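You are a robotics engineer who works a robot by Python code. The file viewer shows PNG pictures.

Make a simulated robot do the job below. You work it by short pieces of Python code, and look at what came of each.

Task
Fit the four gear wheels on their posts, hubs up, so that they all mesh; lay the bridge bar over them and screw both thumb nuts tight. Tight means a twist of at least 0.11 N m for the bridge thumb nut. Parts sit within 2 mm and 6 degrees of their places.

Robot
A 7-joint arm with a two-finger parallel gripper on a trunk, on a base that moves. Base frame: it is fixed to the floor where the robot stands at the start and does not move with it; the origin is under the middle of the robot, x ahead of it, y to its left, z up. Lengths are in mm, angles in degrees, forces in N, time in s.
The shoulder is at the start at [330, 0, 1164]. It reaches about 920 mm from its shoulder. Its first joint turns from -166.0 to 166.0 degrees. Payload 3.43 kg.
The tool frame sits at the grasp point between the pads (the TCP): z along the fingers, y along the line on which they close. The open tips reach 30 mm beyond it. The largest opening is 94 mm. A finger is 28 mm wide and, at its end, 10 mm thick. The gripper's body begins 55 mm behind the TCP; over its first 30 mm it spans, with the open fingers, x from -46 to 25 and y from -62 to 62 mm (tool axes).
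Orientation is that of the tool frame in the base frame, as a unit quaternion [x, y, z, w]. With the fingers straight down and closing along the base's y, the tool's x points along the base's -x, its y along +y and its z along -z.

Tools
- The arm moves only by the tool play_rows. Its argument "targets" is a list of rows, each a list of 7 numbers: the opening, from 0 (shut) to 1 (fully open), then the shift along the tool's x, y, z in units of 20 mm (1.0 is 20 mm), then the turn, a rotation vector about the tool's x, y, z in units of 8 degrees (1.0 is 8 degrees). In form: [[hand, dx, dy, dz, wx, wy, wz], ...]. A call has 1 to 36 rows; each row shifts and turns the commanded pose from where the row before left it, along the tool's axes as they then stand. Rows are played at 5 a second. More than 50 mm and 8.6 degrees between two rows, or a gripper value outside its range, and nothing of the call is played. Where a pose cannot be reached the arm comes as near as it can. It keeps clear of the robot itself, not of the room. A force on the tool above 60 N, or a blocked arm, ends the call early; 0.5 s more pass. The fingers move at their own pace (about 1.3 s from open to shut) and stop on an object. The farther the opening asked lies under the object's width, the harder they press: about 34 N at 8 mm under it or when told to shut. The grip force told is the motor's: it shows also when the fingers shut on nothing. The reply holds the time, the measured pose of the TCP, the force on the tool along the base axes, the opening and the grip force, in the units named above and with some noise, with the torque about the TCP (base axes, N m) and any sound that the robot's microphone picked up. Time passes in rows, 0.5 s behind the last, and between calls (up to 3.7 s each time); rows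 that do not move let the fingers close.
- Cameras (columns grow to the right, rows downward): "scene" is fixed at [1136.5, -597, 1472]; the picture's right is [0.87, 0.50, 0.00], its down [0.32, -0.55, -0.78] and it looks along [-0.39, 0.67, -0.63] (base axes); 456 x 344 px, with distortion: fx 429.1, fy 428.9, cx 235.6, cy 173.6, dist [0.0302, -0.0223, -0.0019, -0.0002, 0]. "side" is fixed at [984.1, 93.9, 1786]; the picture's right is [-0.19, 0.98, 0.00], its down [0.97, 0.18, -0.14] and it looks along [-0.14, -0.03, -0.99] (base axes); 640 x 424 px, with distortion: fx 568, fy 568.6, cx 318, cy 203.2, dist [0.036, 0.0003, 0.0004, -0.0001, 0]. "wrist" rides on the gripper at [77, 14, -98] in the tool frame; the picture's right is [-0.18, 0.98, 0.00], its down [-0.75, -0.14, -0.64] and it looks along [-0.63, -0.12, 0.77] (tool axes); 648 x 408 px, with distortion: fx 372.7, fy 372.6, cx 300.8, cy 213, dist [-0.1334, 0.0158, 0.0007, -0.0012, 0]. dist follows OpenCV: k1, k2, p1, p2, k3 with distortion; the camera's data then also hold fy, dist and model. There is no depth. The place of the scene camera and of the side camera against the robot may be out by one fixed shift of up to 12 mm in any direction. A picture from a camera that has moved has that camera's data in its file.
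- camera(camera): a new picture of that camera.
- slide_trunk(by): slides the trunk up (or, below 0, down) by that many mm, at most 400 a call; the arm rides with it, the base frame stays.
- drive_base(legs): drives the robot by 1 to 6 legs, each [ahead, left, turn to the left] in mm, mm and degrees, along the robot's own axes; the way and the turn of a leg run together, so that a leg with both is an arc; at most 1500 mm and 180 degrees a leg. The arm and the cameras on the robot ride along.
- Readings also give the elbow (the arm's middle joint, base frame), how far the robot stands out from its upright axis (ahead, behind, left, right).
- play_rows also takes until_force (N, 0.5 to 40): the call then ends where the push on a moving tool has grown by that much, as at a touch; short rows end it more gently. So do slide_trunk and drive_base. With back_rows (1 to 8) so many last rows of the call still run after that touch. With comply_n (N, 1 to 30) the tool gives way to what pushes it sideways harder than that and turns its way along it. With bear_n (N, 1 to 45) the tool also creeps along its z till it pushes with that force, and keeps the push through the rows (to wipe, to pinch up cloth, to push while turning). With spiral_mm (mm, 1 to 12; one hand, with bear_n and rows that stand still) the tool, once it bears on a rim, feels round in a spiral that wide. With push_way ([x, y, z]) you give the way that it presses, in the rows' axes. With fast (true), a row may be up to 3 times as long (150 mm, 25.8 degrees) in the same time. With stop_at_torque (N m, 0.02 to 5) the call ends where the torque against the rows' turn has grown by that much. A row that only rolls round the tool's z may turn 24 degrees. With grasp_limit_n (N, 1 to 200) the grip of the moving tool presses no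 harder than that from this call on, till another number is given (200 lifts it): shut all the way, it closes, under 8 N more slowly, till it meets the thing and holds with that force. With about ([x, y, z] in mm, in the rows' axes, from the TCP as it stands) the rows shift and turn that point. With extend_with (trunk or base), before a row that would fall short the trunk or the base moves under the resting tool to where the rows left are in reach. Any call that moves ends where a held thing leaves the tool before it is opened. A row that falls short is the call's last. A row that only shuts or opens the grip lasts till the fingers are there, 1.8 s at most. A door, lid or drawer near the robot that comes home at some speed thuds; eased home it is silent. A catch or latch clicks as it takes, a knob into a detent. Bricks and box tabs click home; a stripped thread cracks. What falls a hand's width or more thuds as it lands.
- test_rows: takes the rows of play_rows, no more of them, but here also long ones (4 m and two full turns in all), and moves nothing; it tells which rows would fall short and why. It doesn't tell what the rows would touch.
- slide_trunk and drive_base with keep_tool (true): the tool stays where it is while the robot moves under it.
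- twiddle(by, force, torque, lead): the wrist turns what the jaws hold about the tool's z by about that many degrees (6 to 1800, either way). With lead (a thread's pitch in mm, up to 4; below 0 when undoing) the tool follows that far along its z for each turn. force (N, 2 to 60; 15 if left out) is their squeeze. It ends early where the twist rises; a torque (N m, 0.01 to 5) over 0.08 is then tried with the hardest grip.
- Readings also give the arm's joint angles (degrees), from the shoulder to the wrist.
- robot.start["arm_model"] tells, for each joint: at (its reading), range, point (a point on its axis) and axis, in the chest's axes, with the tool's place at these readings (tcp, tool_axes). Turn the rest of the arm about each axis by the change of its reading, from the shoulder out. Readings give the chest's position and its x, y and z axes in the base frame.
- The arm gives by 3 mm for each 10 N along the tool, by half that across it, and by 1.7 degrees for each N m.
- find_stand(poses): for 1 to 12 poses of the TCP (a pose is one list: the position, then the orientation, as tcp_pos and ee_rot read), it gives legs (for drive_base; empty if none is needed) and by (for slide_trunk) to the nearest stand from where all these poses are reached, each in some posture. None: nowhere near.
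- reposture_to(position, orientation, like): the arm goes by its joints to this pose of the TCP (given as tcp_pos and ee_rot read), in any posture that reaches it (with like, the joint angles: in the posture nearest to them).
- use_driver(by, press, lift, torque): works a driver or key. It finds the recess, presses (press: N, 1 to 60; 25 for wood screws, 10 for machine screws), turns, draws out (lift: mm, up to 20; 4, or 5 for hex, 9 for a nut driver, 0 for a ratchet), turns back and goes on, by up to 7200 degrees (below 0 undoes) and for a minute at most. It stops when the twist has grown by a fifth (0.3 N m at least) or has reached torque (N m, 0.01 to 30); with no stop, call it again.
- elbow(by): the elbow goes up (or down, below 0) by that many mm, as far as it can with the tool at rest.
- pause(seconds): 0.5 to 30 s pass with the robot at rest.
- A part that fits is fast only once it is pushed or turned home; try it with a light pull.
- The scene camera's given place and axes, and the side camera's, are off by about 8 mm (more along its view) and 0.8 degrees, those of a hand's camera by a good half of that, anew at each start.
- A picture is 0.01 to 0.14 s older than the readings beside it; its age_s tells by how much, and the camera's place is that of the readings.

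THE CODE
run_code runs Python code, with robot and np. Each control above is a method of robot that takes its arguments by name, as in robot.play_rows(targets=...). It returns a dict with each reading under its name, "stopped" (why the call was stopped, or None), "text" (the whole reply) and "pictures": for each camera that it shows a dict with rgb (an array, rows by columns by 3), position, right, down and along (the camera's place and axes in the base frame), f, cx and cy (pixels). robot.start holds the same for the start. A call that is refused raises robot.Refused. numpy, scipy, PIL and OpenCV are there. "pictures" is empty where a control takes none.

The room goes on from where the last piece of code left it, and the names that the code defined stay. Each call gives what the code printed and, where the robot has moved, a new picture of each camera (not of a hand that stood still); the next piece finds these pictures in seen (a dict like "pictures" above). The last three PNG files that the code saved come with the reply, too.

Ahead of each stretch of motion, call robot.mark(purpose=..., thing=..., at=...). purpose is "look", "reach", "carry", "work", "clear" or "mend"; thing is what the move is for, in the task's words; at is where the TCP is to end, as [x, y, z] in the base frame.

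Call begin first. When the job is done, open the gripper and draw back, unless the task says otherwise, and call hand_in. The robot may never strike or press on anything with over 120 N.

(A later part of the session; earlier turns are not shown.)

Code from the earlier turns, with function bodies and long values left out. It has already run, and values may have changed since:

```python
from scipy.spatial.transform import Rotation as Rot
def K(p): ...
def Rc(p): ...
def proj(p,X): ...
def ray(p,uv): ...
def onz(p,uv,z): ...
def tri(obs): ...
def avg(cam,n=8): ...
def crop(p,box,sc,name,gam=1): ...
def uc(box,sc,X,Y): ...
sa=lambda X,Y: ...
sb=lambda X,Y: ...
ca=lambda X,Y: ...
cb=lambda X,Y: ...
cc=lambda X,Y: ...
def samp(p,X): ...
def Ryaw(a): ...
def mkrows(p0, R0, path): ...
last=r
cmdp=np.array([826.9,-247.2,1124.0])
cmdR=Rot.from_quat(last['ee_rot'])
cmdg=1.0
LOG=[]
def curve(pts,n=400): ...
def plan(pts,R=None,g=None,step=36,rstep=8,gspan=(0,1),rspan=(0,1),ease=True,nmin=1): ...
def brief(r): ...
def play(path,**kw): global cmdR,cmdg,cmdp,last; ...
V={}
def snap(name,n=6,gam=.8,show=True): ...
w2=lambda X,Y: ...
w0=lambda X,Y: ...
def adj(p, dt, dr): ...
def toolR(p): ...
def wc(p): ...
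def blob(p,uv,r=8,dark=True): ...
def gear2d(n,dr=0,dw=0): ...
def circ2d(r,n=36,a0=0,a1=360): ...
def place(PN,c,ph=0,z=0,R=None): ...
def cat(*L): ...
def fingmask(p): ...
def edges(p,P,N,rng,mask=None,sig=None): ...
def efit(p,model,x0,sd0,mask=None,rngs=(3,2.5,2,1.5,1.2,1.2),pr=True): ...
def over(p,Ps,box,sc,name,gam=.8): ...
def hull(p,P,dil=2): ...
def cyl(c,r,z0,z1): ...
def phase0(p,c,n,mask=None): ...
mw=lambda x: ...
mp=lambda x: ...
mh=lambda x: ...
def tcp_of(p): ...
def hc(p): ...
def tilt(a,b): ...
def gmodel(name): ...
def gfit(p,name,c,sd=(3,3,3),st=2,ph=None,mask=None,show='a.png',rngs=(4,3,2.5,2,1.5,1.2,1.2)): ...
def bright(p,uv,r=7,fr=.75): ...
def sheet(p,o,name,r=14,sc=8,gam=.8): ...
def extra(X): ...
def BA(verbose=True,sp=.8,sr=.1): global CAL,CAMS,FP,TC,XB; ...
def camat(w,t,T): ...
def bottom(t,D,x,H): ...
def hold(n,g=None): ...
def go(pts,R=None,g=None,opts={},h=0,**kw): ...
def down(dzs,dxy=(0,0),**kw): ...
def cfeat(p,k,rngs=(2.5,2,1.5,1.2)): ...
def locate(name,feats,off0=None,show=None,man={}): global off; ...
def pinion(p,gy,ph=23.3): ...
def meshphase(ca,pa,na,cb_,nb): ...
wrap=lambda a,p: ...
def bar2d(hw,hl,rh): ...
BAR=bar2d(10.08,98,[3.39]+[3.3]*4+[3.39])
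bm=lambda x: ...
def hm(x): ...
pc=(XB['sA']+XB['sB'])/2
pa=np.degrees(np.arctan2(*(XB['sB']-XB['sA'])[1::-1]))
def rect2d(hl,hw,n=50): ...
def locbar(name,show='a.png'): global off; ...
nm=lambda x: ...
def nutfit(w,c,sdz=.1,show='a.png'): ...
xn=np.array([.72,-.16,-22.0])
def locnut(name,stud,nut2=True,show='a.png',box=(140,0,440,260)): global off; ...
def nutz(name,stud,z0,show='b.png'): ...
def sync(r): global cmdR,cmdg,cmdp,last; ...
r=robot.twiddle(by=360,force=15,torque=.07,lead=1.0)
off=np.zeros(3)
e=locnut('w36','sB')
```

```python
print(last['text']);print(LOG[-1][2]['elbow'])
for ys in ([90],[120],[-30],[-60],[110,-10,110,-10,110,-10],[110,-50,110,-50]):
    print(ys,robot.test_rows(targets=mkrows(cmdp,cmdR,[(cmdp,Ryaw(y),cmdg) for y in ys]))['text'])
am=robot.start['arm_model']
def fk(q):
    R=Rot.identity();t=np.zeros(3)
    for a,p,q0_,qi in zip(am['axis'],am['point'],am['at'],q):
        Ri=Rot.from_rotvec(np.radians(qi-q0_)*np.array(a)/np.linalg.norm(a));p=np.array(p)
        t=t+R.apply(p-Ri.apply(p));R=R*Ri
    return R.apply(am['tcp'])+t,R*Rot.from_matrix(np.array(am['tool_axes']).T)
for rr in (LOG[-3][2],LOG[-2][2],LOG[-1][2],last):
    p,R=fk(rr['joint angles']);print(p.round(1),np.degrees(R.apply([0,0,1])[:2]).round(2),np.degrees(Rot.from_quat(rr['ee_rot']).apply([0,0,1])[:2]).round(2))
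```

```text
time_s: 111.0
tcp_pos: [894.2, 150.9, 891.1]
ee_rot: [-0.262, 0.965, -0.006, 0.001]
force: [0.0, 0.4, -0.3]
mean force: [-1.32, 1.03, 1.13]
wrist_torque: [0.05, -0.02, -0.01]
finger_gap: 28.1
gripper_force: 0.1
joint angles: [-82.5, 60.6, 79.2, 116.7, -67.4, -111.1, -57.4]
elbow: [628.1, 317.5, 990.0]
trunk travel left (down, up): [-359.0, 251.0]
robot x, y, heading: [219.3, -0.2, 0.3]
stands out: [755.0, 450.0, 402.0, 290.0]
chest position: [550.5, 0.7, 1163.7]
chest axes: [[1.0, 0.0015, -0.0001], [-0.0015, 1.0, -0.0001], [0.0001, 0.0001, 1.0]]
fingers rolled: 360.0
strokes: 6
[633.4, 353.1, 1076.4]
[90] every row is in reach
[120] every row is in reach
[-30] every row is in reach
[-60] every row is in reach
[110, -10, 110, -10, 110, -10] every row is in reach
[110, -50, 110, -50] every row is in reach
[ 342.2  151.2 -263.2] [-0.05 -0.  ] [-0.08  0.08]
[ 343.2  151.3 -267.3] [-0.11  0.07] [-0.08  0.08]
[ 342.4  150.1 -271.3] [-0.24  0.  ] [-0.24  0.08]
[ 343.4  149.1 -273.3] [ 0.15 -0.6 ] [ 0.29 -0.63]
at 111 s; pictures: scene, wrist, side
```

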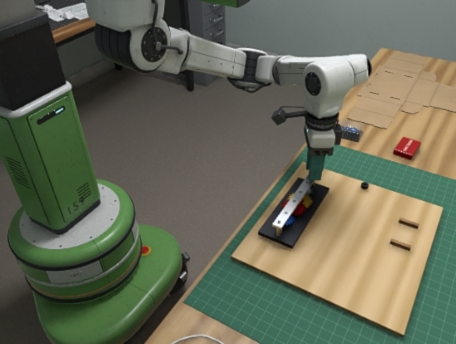

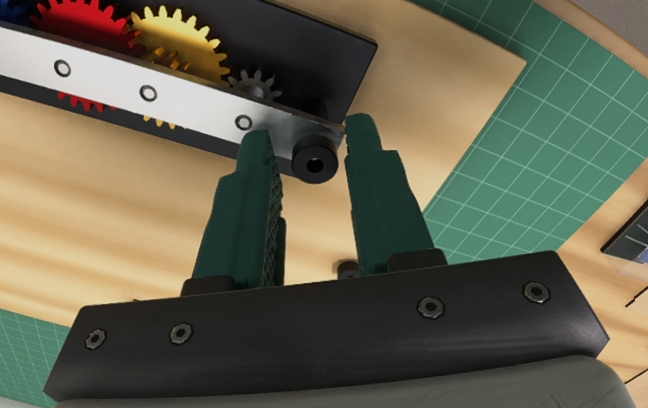

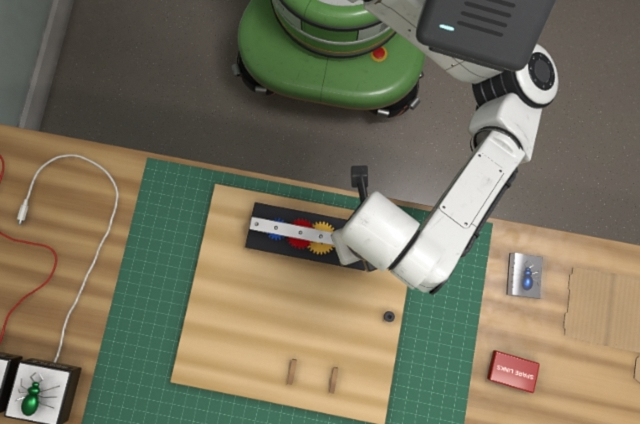

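```python
t,T=tcp_of(CAMS['w36']);cmdp=t.copy();cmdR=Rot.from_quat(last['ee_rot']);cmdg=.3;off=np.zeros(3)
def roll(dy,n): return [(cmdp.copy(),cmdR*Rot.from_euler('z',dy*(i+1)/n,degrees=True),cmdg) for i in range(n)]
p_=np.array([893.7,152.6,889.9])
r=play([(p_,Ryaw(38),cmdg)]+[(p_,Ryaw(y),cmdg) for y in (60,82,100)])
snap('w37',show=False);e=locnut('w37','sB',show=None)
```

```text
stopped: None | tcp [894.2, 150.9, 891.2] cmd [893.7 152.6 889.9] rot [0.769, -0.639, -0.003, -0.001] F [0.2, 0.0, 0.4] T [-0.01, -0.02, -0.01] gap 28.1 0.0 t 112.3
    joint angles: [-82.6, 72.6, 88.1, 116.3, -74.9, -99.6, -132.5]
    joints allow a turn about the tool's z of: [120.0, -40.0]
    trunk travel left (down, up): [-359.0, 251.0]
w37 cam [893.   73.5 990.3] cam-cmd [  77.8   14.4 -100.4] cam-tcp [ 76.   14.6 -99.1]
  fit [ 0.3   0.03  0.27 -0.03  0.02  0.31 -0.35 -0.4 ] sd [0.1  0.14 0.09 0.08 0.07 0.03 0.06 0.11] n 174 / 620 rms 0.25
tcp [893.73 151.87 891.47] off [ 0.03 -0.73  1.57] rot [0.04 0.13 0.55] e [ 0.08 -0.22 -3.34]
at 112 s; pictures: scene, wrist, side
```

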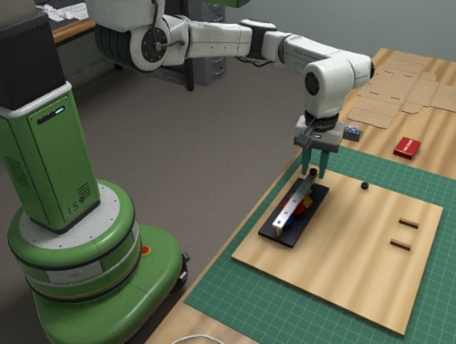

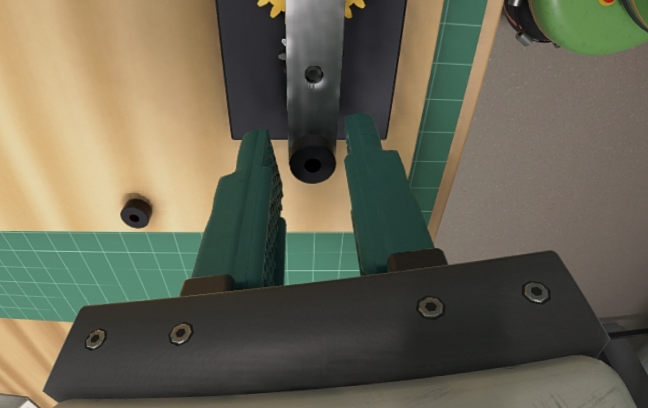

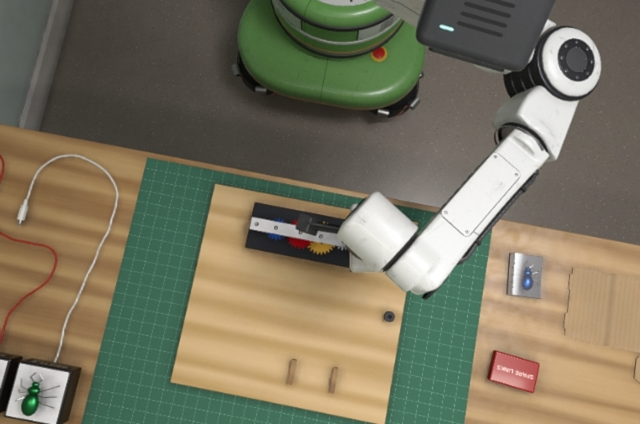

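```python
def fwd(deg=120,n=6,g=.13,tq=.12,dz=0):
    P=[(cmdp.copy(),cmdR,g)]+[(cmdp.copy(),cmdR*Rot.from_euler('z',deg*(i+1)/n,degrees=True),g) for i in range(n)]
    return play(P,stop_at_torque=tq)
r=fwd()
snap('w38');e=locnut('w38','sB',nut2=False,show=None);nutz('w38','sB',869.3,None)
```

```text
stopped: None | tcp [893.8, 151.0, 890.8] cmd [893.7 152.6 889.9] rot [0.175, 0.985, 0.0, -0.001] F [0.6, 0.4, 0.9] T [0.01, -0.05, -0.02] gap 17.0 19.9 t 114.8
    joint angles: [-82.1, 82.3, 95.3, 116.0, -80.8, -88.8, -14.2]
    joints allow a turn about the tool's z of: [0.0, -160.0]
    trunk travel left (down, up): [-359.0, 251.0]
w38 cam [826.1 191.6 989.9] cam-cmd [  76.9   13.5 -100. ] cam-tcp [ 77.5  15.  -99.1]
  fit [-0.29  0.8  -0.5   0.13 -0.06  0.16  0.21 -0.89] sd [0.07 0.04 0.17 0.05 0.06 0.02 0.06 0.08] n 406 / 560 rms 0.19
tcp [893.3  152.5  890.78] off [-0.4  -0.1   0.88] rot [0.19 0.06 0.13] e [ 0.29 -0.64 -4.04]
  fit [893.58 152.41 869.63] sd [0.1  0.06 0.17] n 64 / 108 rms 0.34
at 115 s; pictures: scene, wrist, side, w.png
```

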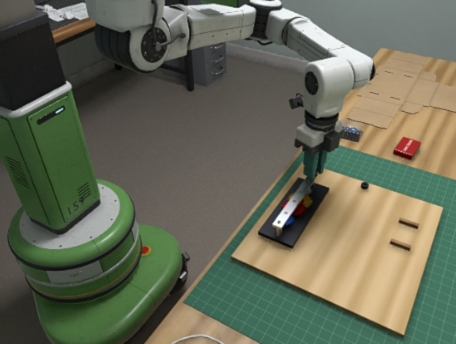

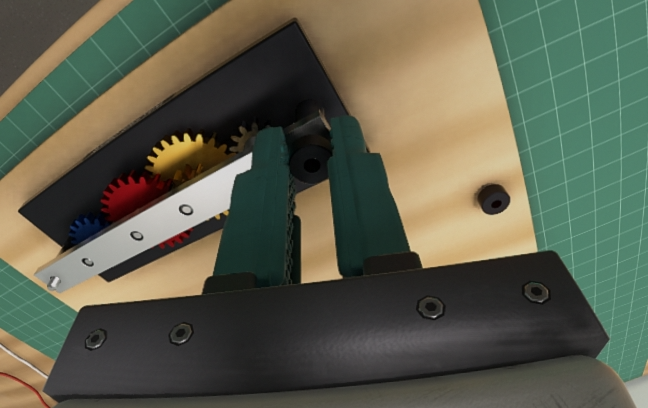

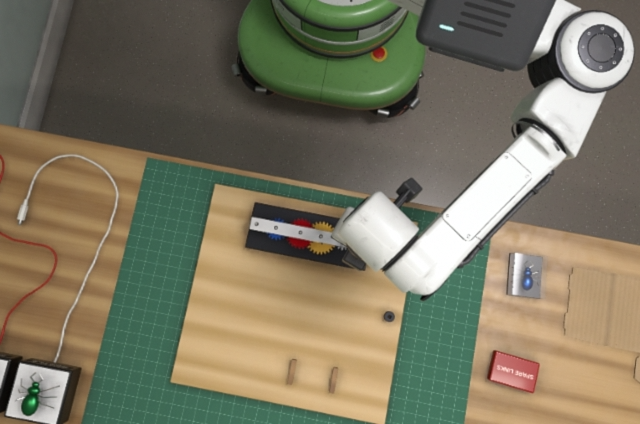

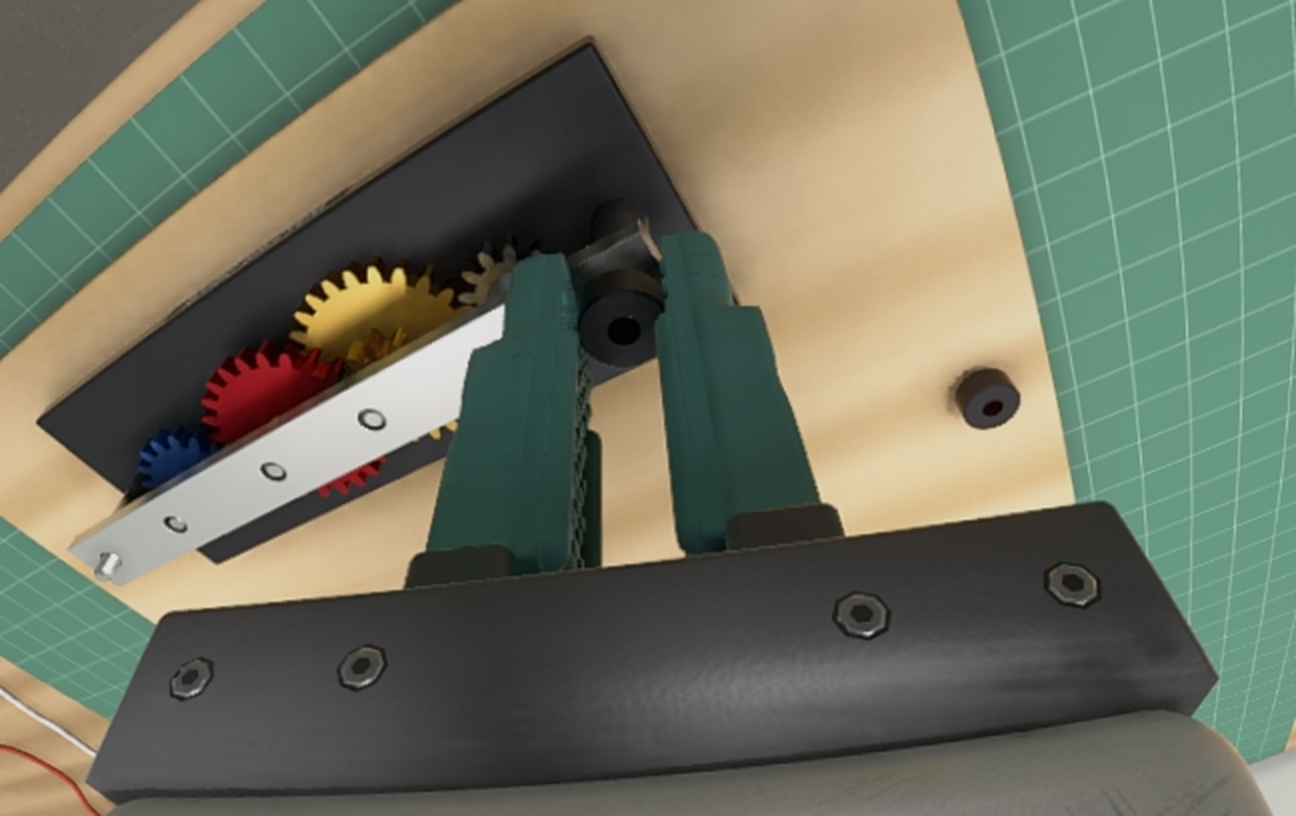

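```python
import io,contextlib
def yaw(R): return np.degrees((R*Ryaw(0).inv()).as_rotvec()[2])
def back(to=115,dz=.33,g=.25):
    y0=yaw(cmdR);p_=cmdp-[0,0,dz];n=int(np.ceil((to-y0-8)/23.5))
    return play([(cmdp.copy(),cmdR,g),(p_,Ryaw(y0+8),g)]+[(p_,Ryaw(y0+8+(to-y0-8)*(i+1)/n),g) for i in range(n)])
def strokes(n,stud,z0,nut2=True):
    for i in range(n):
        with contextlib.redirect_stdout(io.StringIO()):
            rb=back()
            nm_='s%d'%len(V);snap(nm_,n=3,show=False);e=locnut(nm_,stud,nut2=nut2,show=None);z0=nutz(nm_,stud,z0-.3,None)[2];tz=tcp_of(CAMS[nm_])[0]
            if rb['stopped']:break
            r=fwd()
        print(i,'nut top',round(z0,2),'tcp',tz.round(1),'|',r['stopped'],r['force'],r['wrist_torque'],r['finger_gap'],round(yaw(Rot.from_quat(r['ee_rot'])),1),r['joint angles'],r['time_s'],[l for l in r['text'].split('\n') if 'sound' in l or 'heard' in l])
        if r['stopped']:break
    if rb['stopped']:print('back stopped',rb['text'])
    return z0
zn=strokes(6,'sB',869.6)
```

```text
0 nut top 869.48 tcp [893.3 152.5 890.7] | None [2.3, 1.5, 0.9] [-0.01, -0.06, 0.01] 17.0 -5.2 [-82.2, 80.7, 94.3, 116.2, -79.4, -90.3, -29.0] 120.1 []
1 nut top 868.8 tcp [893.7 152.7 889.9] | None [3.9, -0.6, 0.3] [-0.03, -0.06, 0.03] 17.1 -5.0 [-82.2, 80.8, 94.5, 116.2, -79.4, -90.1, -29.1] 124.5 []
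2 nut top 868.63 tcp [892.4 152.5 889.6] | None [4.3, -0.5, -0.1] [-0.08, -0.08, 0.05] 17.2 -4.6 [-82.1, 81.8, 95.2, 116.0, -80.2, -89.0, -29.5] 129.6 []
3 nut top 868.72 tcp [893.2 152.4 889.2] | None [3.5, -1.0, 1.1] [0.03, -0.07, 0.03] 16.9 -5.0 [-82.3, 81.7, 95.1, 116.1, -80.2, -89.0, -29.2] 134.6 []
4 nut top 867.82 tcp [894.  152.4 888.7] | None [1.3, -2.6, 1.6] [-0.03, 0.01, 0.01] 16.9 -5.4 [-82.3, 81.2, 94.9, 116.0, -80.0, -89.5, -28.8] 139.8 []
5 nut top 867.67 tcp [893.5 152.8 888.9] | None [1.6, -1.6, 0.3] [-0.04, -0.07, 0.04] 16.9 -5.3 [-82.3, 81.7, 95.3, 116.1, -80.1, -88.8, -29.1] 144.4 []
at 144 s; pictures: scene, wrist, side
```

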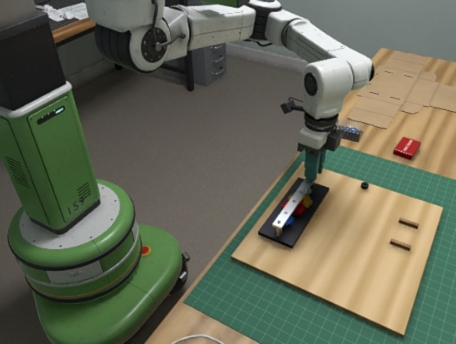

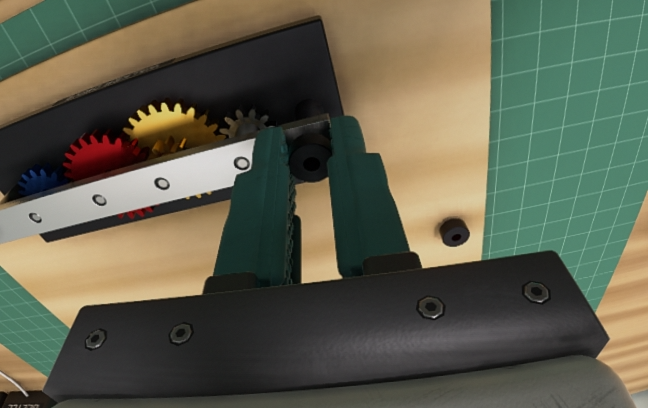

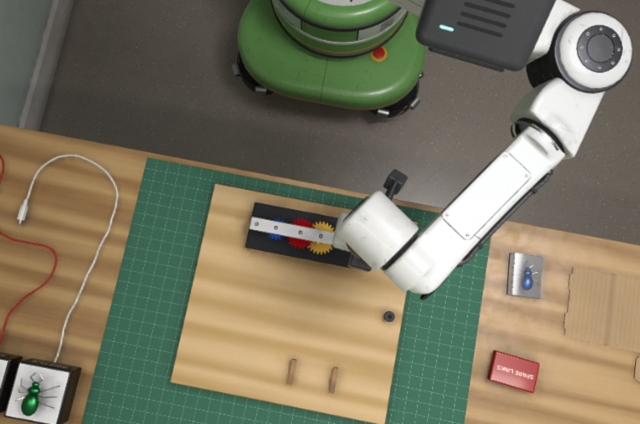

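```python
zn=strokes(4,'sB',zn)
r=back(to=85)
snap('w39');e=locnut('w39','sB',show=None);zn=nutz('w39','sB',zn-.3)[2]
```

```text
0 nut top 867.32 tcp [893.8 152.6 888.9] | None [-2.8, -1.0, 0.2] [-0.13, 0.1, 0.04] 17.4 -4.8 [-82.0, 82.2, 95.8, 115.8, -80.6, -88.5, -29.3] 149.0 []
1 nut top 866.87 tcp [893.7 153.  888.4] | None [3.0, -0.7, -0.3] [-0.01, -0.11, 0.03] 16.6 -5.0 [-82.3, 81.5, 95.3, 116.1, -79.9, -88.9, -29.0] 153.6 []
2 nut top 866.86 tcp [893.2 152.4 887.9] | None [5.0, -1.2, -0.1] [-0.02, -0.04, 0.04] 16.9 -5.2 [-82.3, 81.6, 95.3, 116.2, -79.9, -88.8, -29.0] 158.6 []
3 nut top 866.34 tcp [893.7 152.7 887.3] | None [1.7, -1.7, -0.6] [-0.03, -0.02, 0.0] 17.1 -5.3 [-82.3, 81.1, 95.0, 116.1, -79.6, -89.3, -28.9] 163.6 []
  stopped: None | tcp [892.6, 152.4, 887.0] cmd [893.7 152.6 886.3] rot [-0.678, 0.735, 0.003, 0.001] F [0.3, -1.3, 0.0] T [-0.01, 0.03, -0.01] gap 23.5 0.1 t 165.7
    joint angles: [-82.9, 73.9, 89.9, 116.3, -75.3, -97.3, -117.7]
    joints allow a turn about the tool's z of: [100.0, -60.0]
    trunk travel left (down, up): [-359.0, 251.0]
w39 cam [872.1  76.8 985.1] cam-cmd [ 77.4  14.9 -98.8] cam-tcp [ 77.1  13.8 -98.1]
  fit [ 0.19 -0.26 -0.35 -0.05  0.03  0.18 -0.18 -0.11] sd [0.09 0.14 0.1  0.08 0.07 0.03 0.06 0.11] n 178 / 620 rms 0.25
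tcp [893.   152.4  886.77] off [-0.7 -0.2  0.5] rot [0.07 0.05 0.4 ] e [-0.41  0.3  -8.04]
  fit [893.41 152.21 866.75] sd [0.06 0.24 0.35] n 101 / 108 rms 0.36
at 166 s; pictures: scene, wrist, side, w.png, b.png
```

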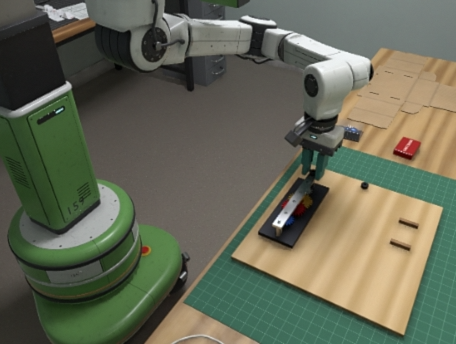

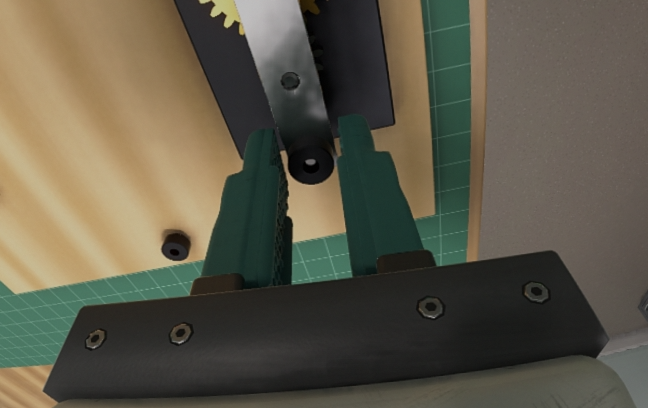

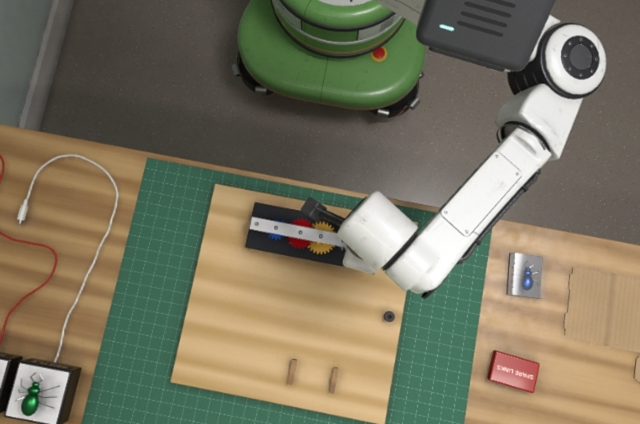

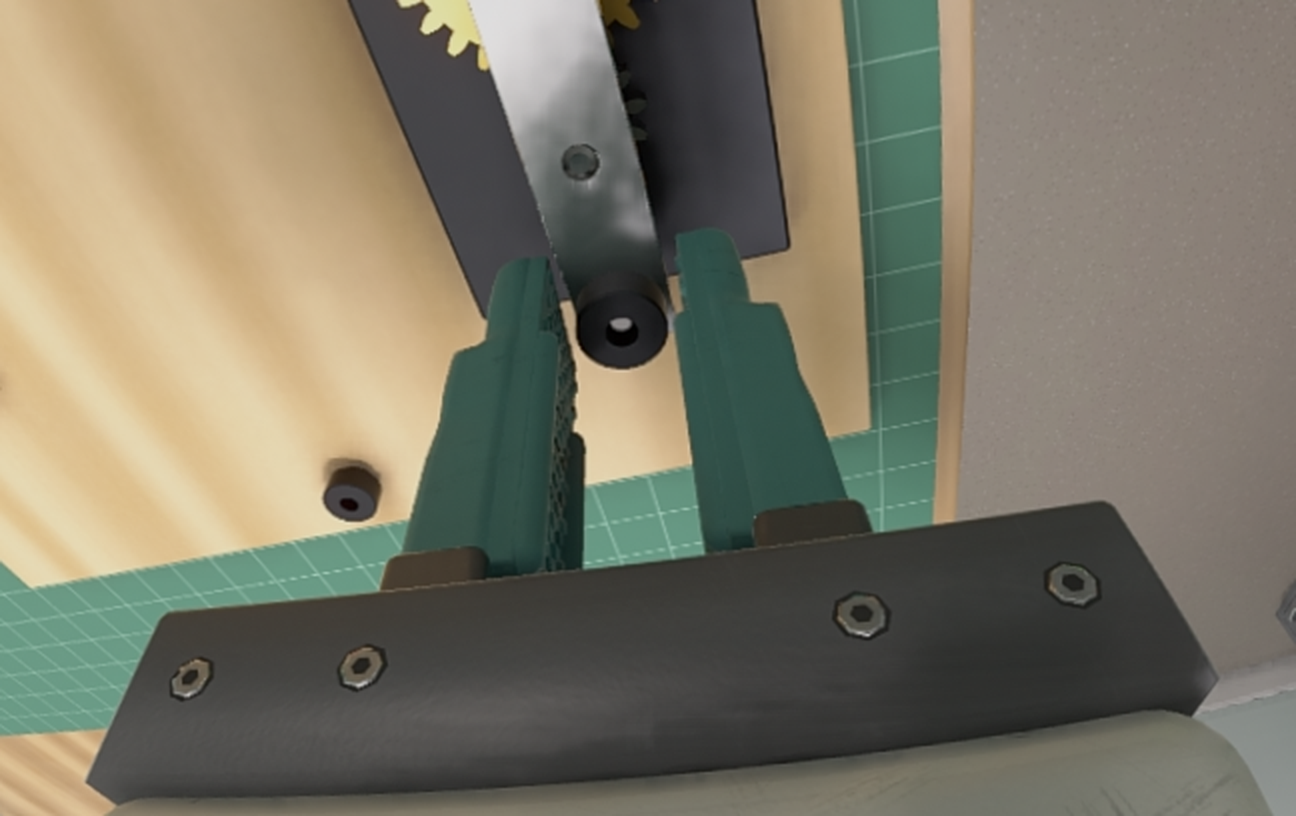

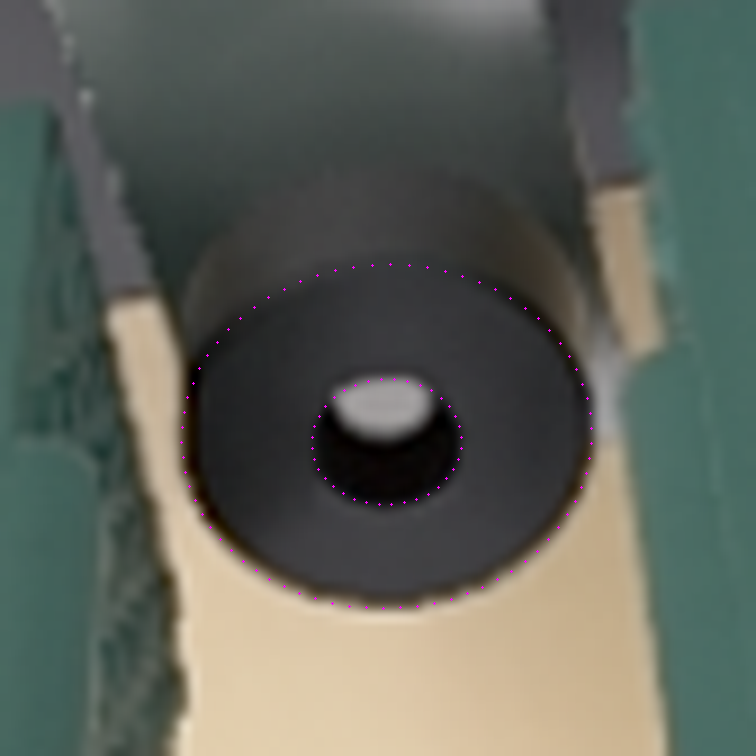

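```python
r=robot.twiddle(by=540,force=18,torque=.18,lead=1.0);sync(r)
print('yaw',np.degrees((cmdR*Ryaw(0).inv()).as_rotvec()))
snap('w40');off=np.zeros(3)
e=locnut('w40','sB',nut2=False,show=None);nutz('w40','sB',865.3)
```

```text
stopped: the twist at the wrist rose to the torque asked for | tcp [892.2, 150.1, 887.1] cmd [892.2 150.1 887.1] rot [0.82, -0.572, -0.005, -0.003] F [0.0, 0.7, 1.4] T [0.01, -0.01, -0.01] gap 27.8 0.1 t 197.1
    mean force: [0.23, -0.78, 1.4]
    joint angles: [-81.5, 56.1, 75.9, 117.1, -62.8, -116.2, -134.9]
    trunk travel left (down, up): [-359.0, 251.0]
    fingers rolled: 274.0
    strokes: 6
    stopped: the twist at the wrist rose to the torque asked for
yaw [  0.6719654   -0.40317924 110.20232613]
w40 cam [906.8  73.3 982.9] cam-cmd [ 76.   12.9 -96.7] cam-tcp [ 76.   12.9 -96.7]
  fit [ 1.85  0.83 -0.47 -0.07  0.12  0.09 -0.33 -0.47] sd [0.2  0.21 0.12 0.12 0.16 0.06 0.13 0.15] n 115 / 560 rms 0.25
tcp [894.31 151.38 886.2 ] off [ 2.11  1.28 -0.9 ] rot [-0.08  0.13  0.04] e [ 0.39 -0.43 -8.61]
  fit [893.63 152.47 865.81] sd [0.06 0.23 0.32] n 101 / 108 rms 0.36
at 197 s; pictures: scene, wrist, side, w.png, b.png
```

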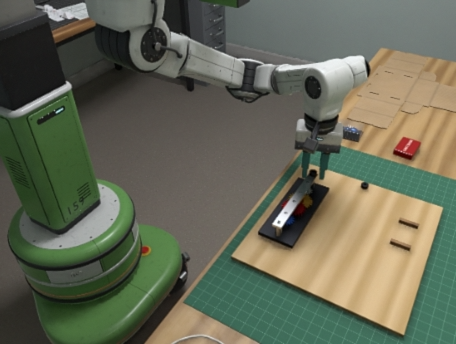

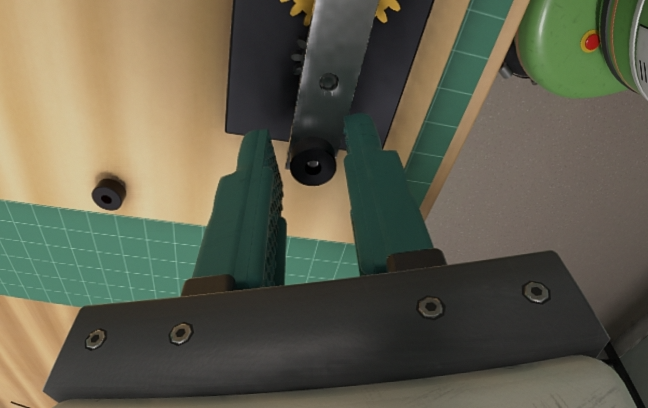

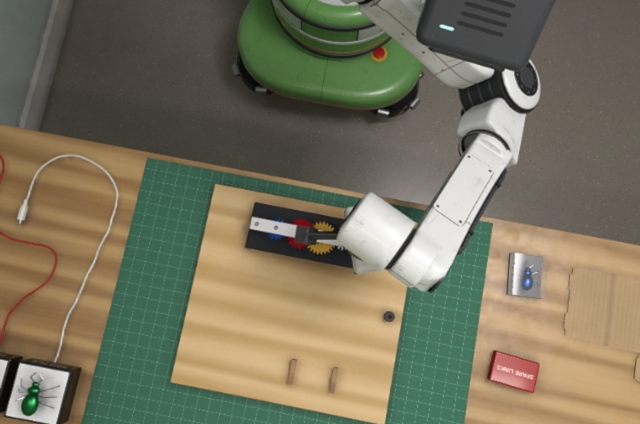

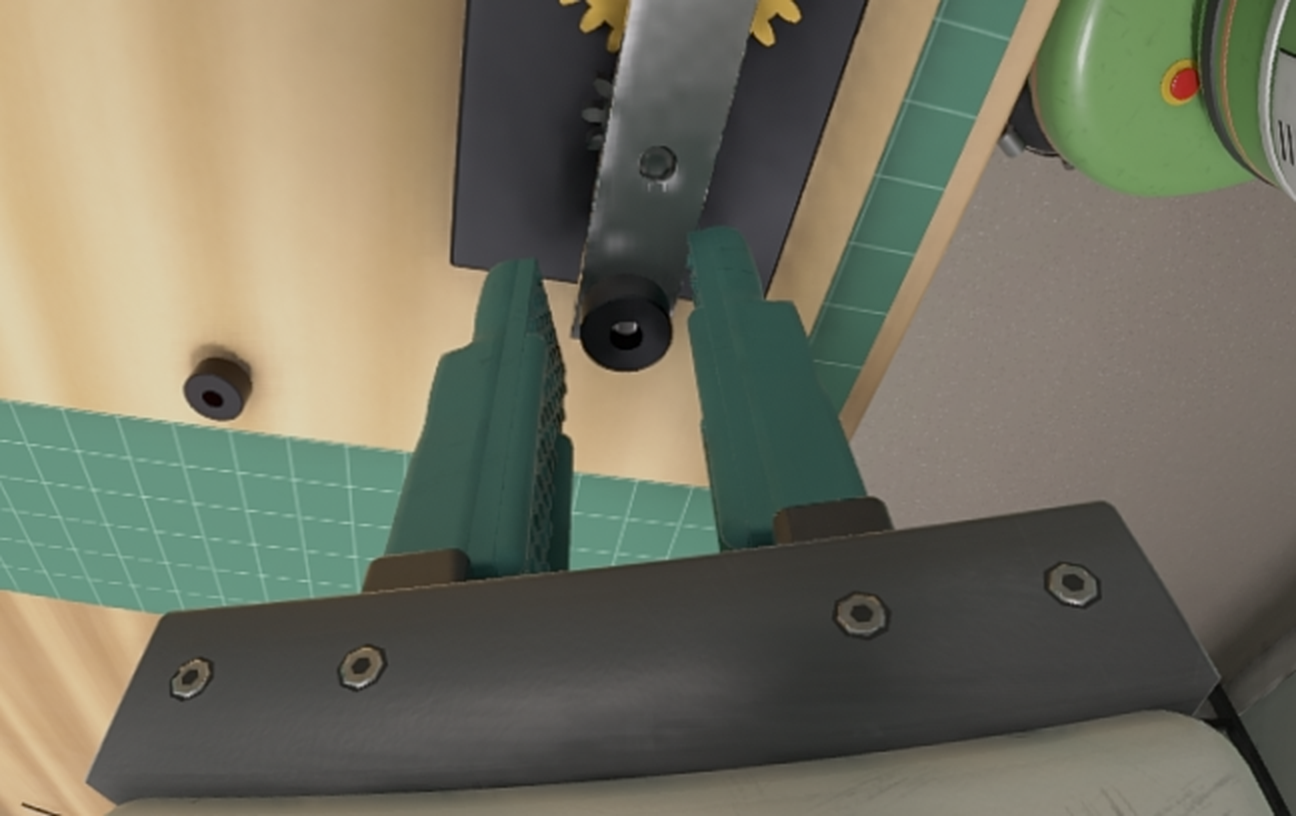

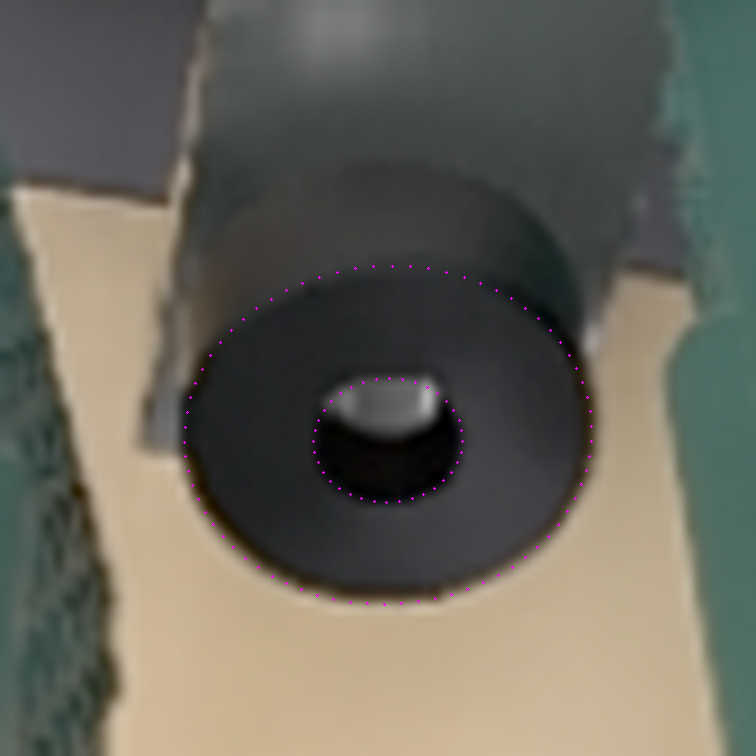

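```python
t,T=tcp_of(CAMS['w40']);cmdp=t.copy();cmdR=Rot.from_quat(last['ee_rot']);cmdg=.3;off=np.array([0,0,1.])
robot.mark(purpose='reach',thing='second thumb nut',at=[1000.5,222.5,843])
r=go([cmdp+[0,0,36],[998,221,914],np.array([*XB['nut2'][:2],862])-off],Ryaw(95),step=26,h=1,rspan=(.2,.9))
snap('w41')
t,D=locate('w41',['nut2'])
print(np.degrees((Rot.from_quat(r['ee_rot'])*cmdR.inv()).as_rotvec()))
```

```text
stopped: None | tcp [999.7, 220.7, 860.7] cmd [1000.6  222.5  861. ] rot [0.738, -0.675, 0.0, -0.002] F [-0.2, -0.1, -1.0] T [0.02, -0.03, 0.03] gap 27.9 0.0 t 199.6
    joint angles: [-73.4, 72.4, 85.5, 89.2, -72.0, -93.9, -109.4]
    joints allow a turn about the tool's z of: [210.0, -70.0]
    trunk travel left (down, up): [-359.0, 251.0]
w41 cam [991.9 143.8 959.9] cam-cmd [ 77.7  15.5 -98.9] cam-tcp [ 75.9  14.5 -99.2]
w41 tcp [1000.19  221.84  861.66] off [-0.36 -0.68  0.66] rot [ 0.16 -0.12  0.03] res {'nut2': 0.0}
[ 0.1689486  -0.15481286  0.10579615]
at 200 s; pictures: scene, wrist, side, w.png
```

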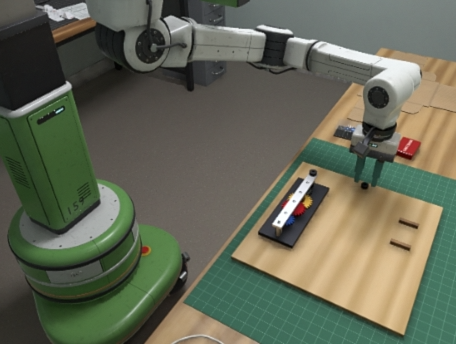

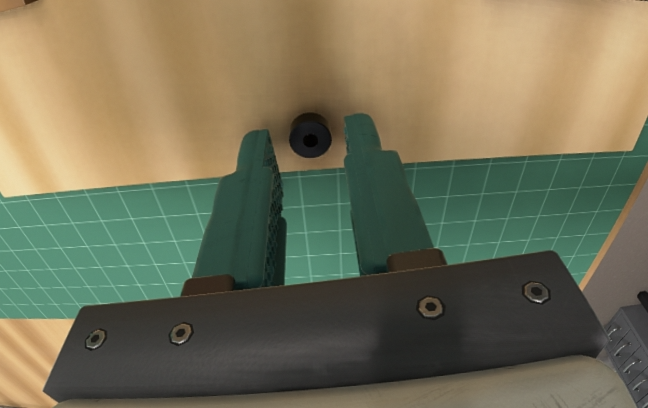

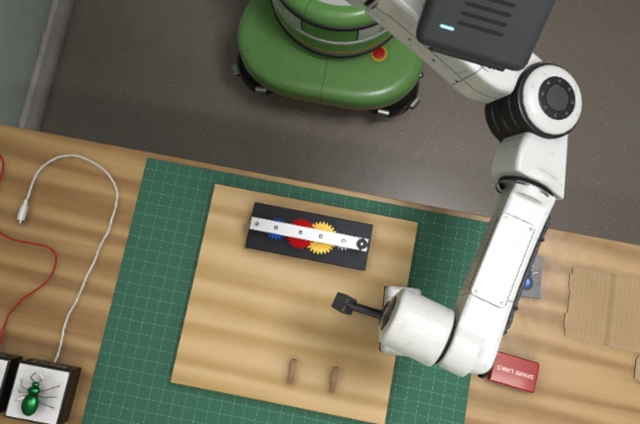

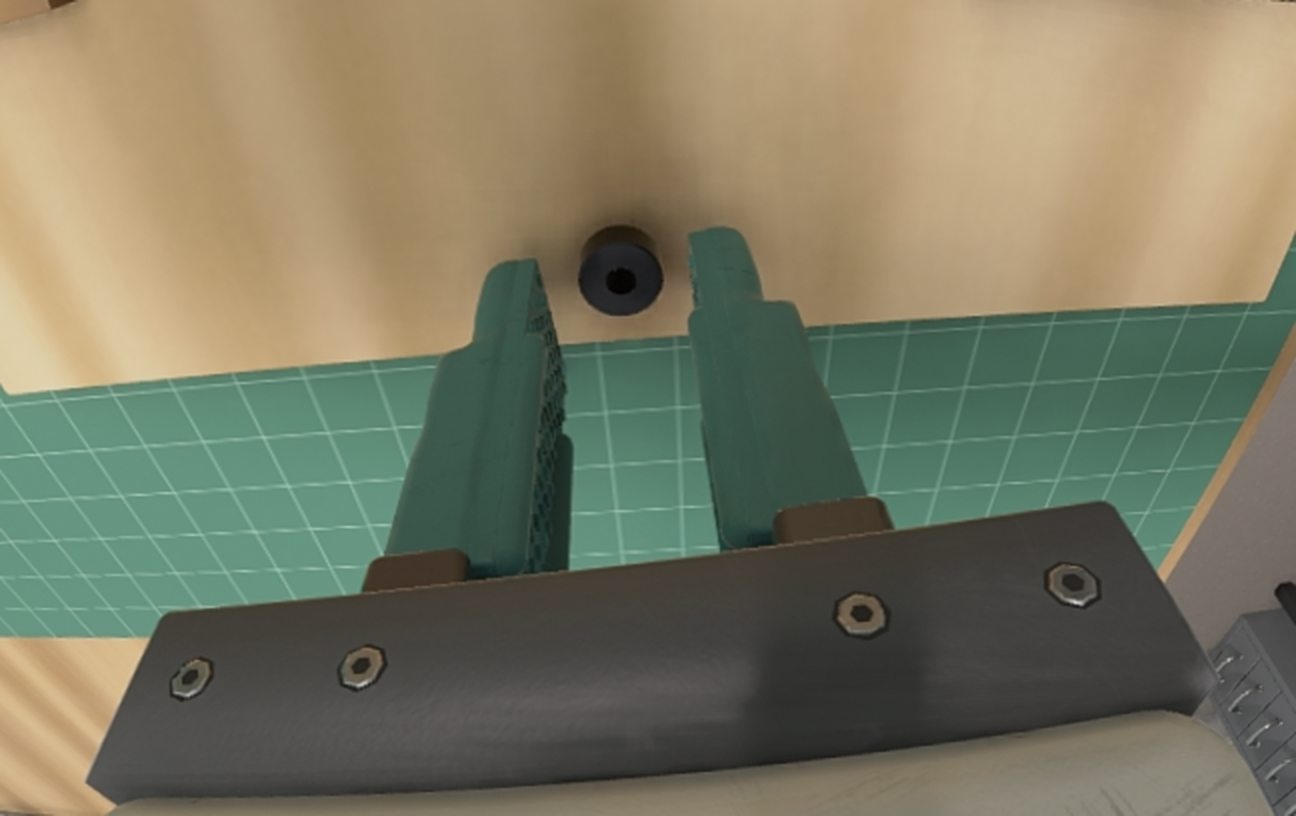

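```python
r=go([np.array([1000.4,222.1,843.0])-[-.1,-.7,.8]],step=10)
r=play(hold(1,0.))
snap('w42',show=False)
zt=np.mean([r['tcp_pos'][2],LOG[-2][2]['tcp_pos'][2],tcp_of(wc(V['w42']))[0][2]])-.2;print('z',zt)
xn=nutfit(V['w42'],[.5,-.15,821-(zt+843)/2],show=None)
assert 15<r['finger_gap']<19
robot.mark(purpose='carry',thing='second thumb nut',at=[894,-24,893])
off=np.array([-.1,-.5,.7]);Dz=Rot.from_euler('z',95,degrees=True)
tg=XB['sA']+[0,0,11+4.5]-Dz.apply(xn)-off
P=plan([cmdp+[0,0,68],[903,-15,918],tg],step=30);P+=[P[-1]]*2
tr=robot.test_rows(targets=mkrows(cmdp,cmdR,P))['text'];print(tr);assert 'every' in tr
r=play(P)
snap('w43')
e=locnut('w43','sA',box=(150,30,450,290))
```

```text
stopped: None | tcp [998.7, 222.4, 842.2] cmd [1000.5  222.8  842.2] rot [0.738, -0.675, 0.0, -0.003] F [0.1, 0.1, 0.1] T [-0.01, -0.01, 0.04] gap 27.9 0.2 t 200.5
    joint angles: [-73.7, 70.7, 86.5, 88.5, -70.3, -92.6, -108.7]
    joints allow a turn about the tool's z of: [240.0, -70.0]
    trunk travel left (down, up): [-359.0, 251.0]
  stopped: None | tcp [998.7, 222.5, 842.0] cmd [1000.5  222.8  842.2] rot [0.738, -0.675, 0.0, -0.001] F [-0.9, -0.1, 0.9] T [0.01, -0.02, -0.01] gap 16.7 34.3 t 201.5
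    mean force: [-0.41, 0.09, 0.23]
    joint angles: [-73.7, 70.7, 86.5, 88.4, -70.3, -92.6, -108.7]
    joints allow a turn about the tool's z of: [240.0, -70.0]
    trunk travel left (down, up): [-359.0, 251.0]
w42 cam [991.3 144.8 940.5] cam-cmd [ 76.9  16.  -98.3] cam-tcp [ 76.8  14.1 -98.5]
z 842.0857649766889
  fit [  0.16  -0.3  -21.52] sd [0.07 0.05 0.1 ] n 72 / 108 rms 0.23
every row is in reach
  stopped: None | tcp [891.6, -24.1, 897.4] cmd [893.8 -23.2 898.1] rot [0.738, -0.675, 0.001, -0.002] F [-0.2, -0.4, 0.1] T [-0.01, -0.04, -0.01] gap 16.7 33.7 t 205.2
    mean force: [0.13, -0.06, -0.5]
    joint angles: [-57.4, 72.5, 88.6, 122.7, -75.5, -100.5, -158.8]
    joints allow a turn about the tool's z of: [140.0, -20.0]
    trunk travel left (down, up): [-359.0, 251.0]
w43 cam [ 885.3 -101.2  996.6] cam-cmd [ 77.   15.3 -98.5] cam-tcp [ 76.3  13.  -99.2]
  fit [ 0.82 -1.14 -0.82 -0.01 -0.03  0.33 -0.42 -0.57] sd [0.15 0.08 0.14 0.07 0.1  0.06 0.09 0.07] n 166 / 620 rms 0.21
tcp [893.44 -24.72 897.54] off [-0.35 -1.57 -0.6 ] rot [ 0.07 -0.08  0.39] e [-0.21 -1.03  3.2 ]
at 205 s; pictures: scene, wrist, side, w.png, a.png
```

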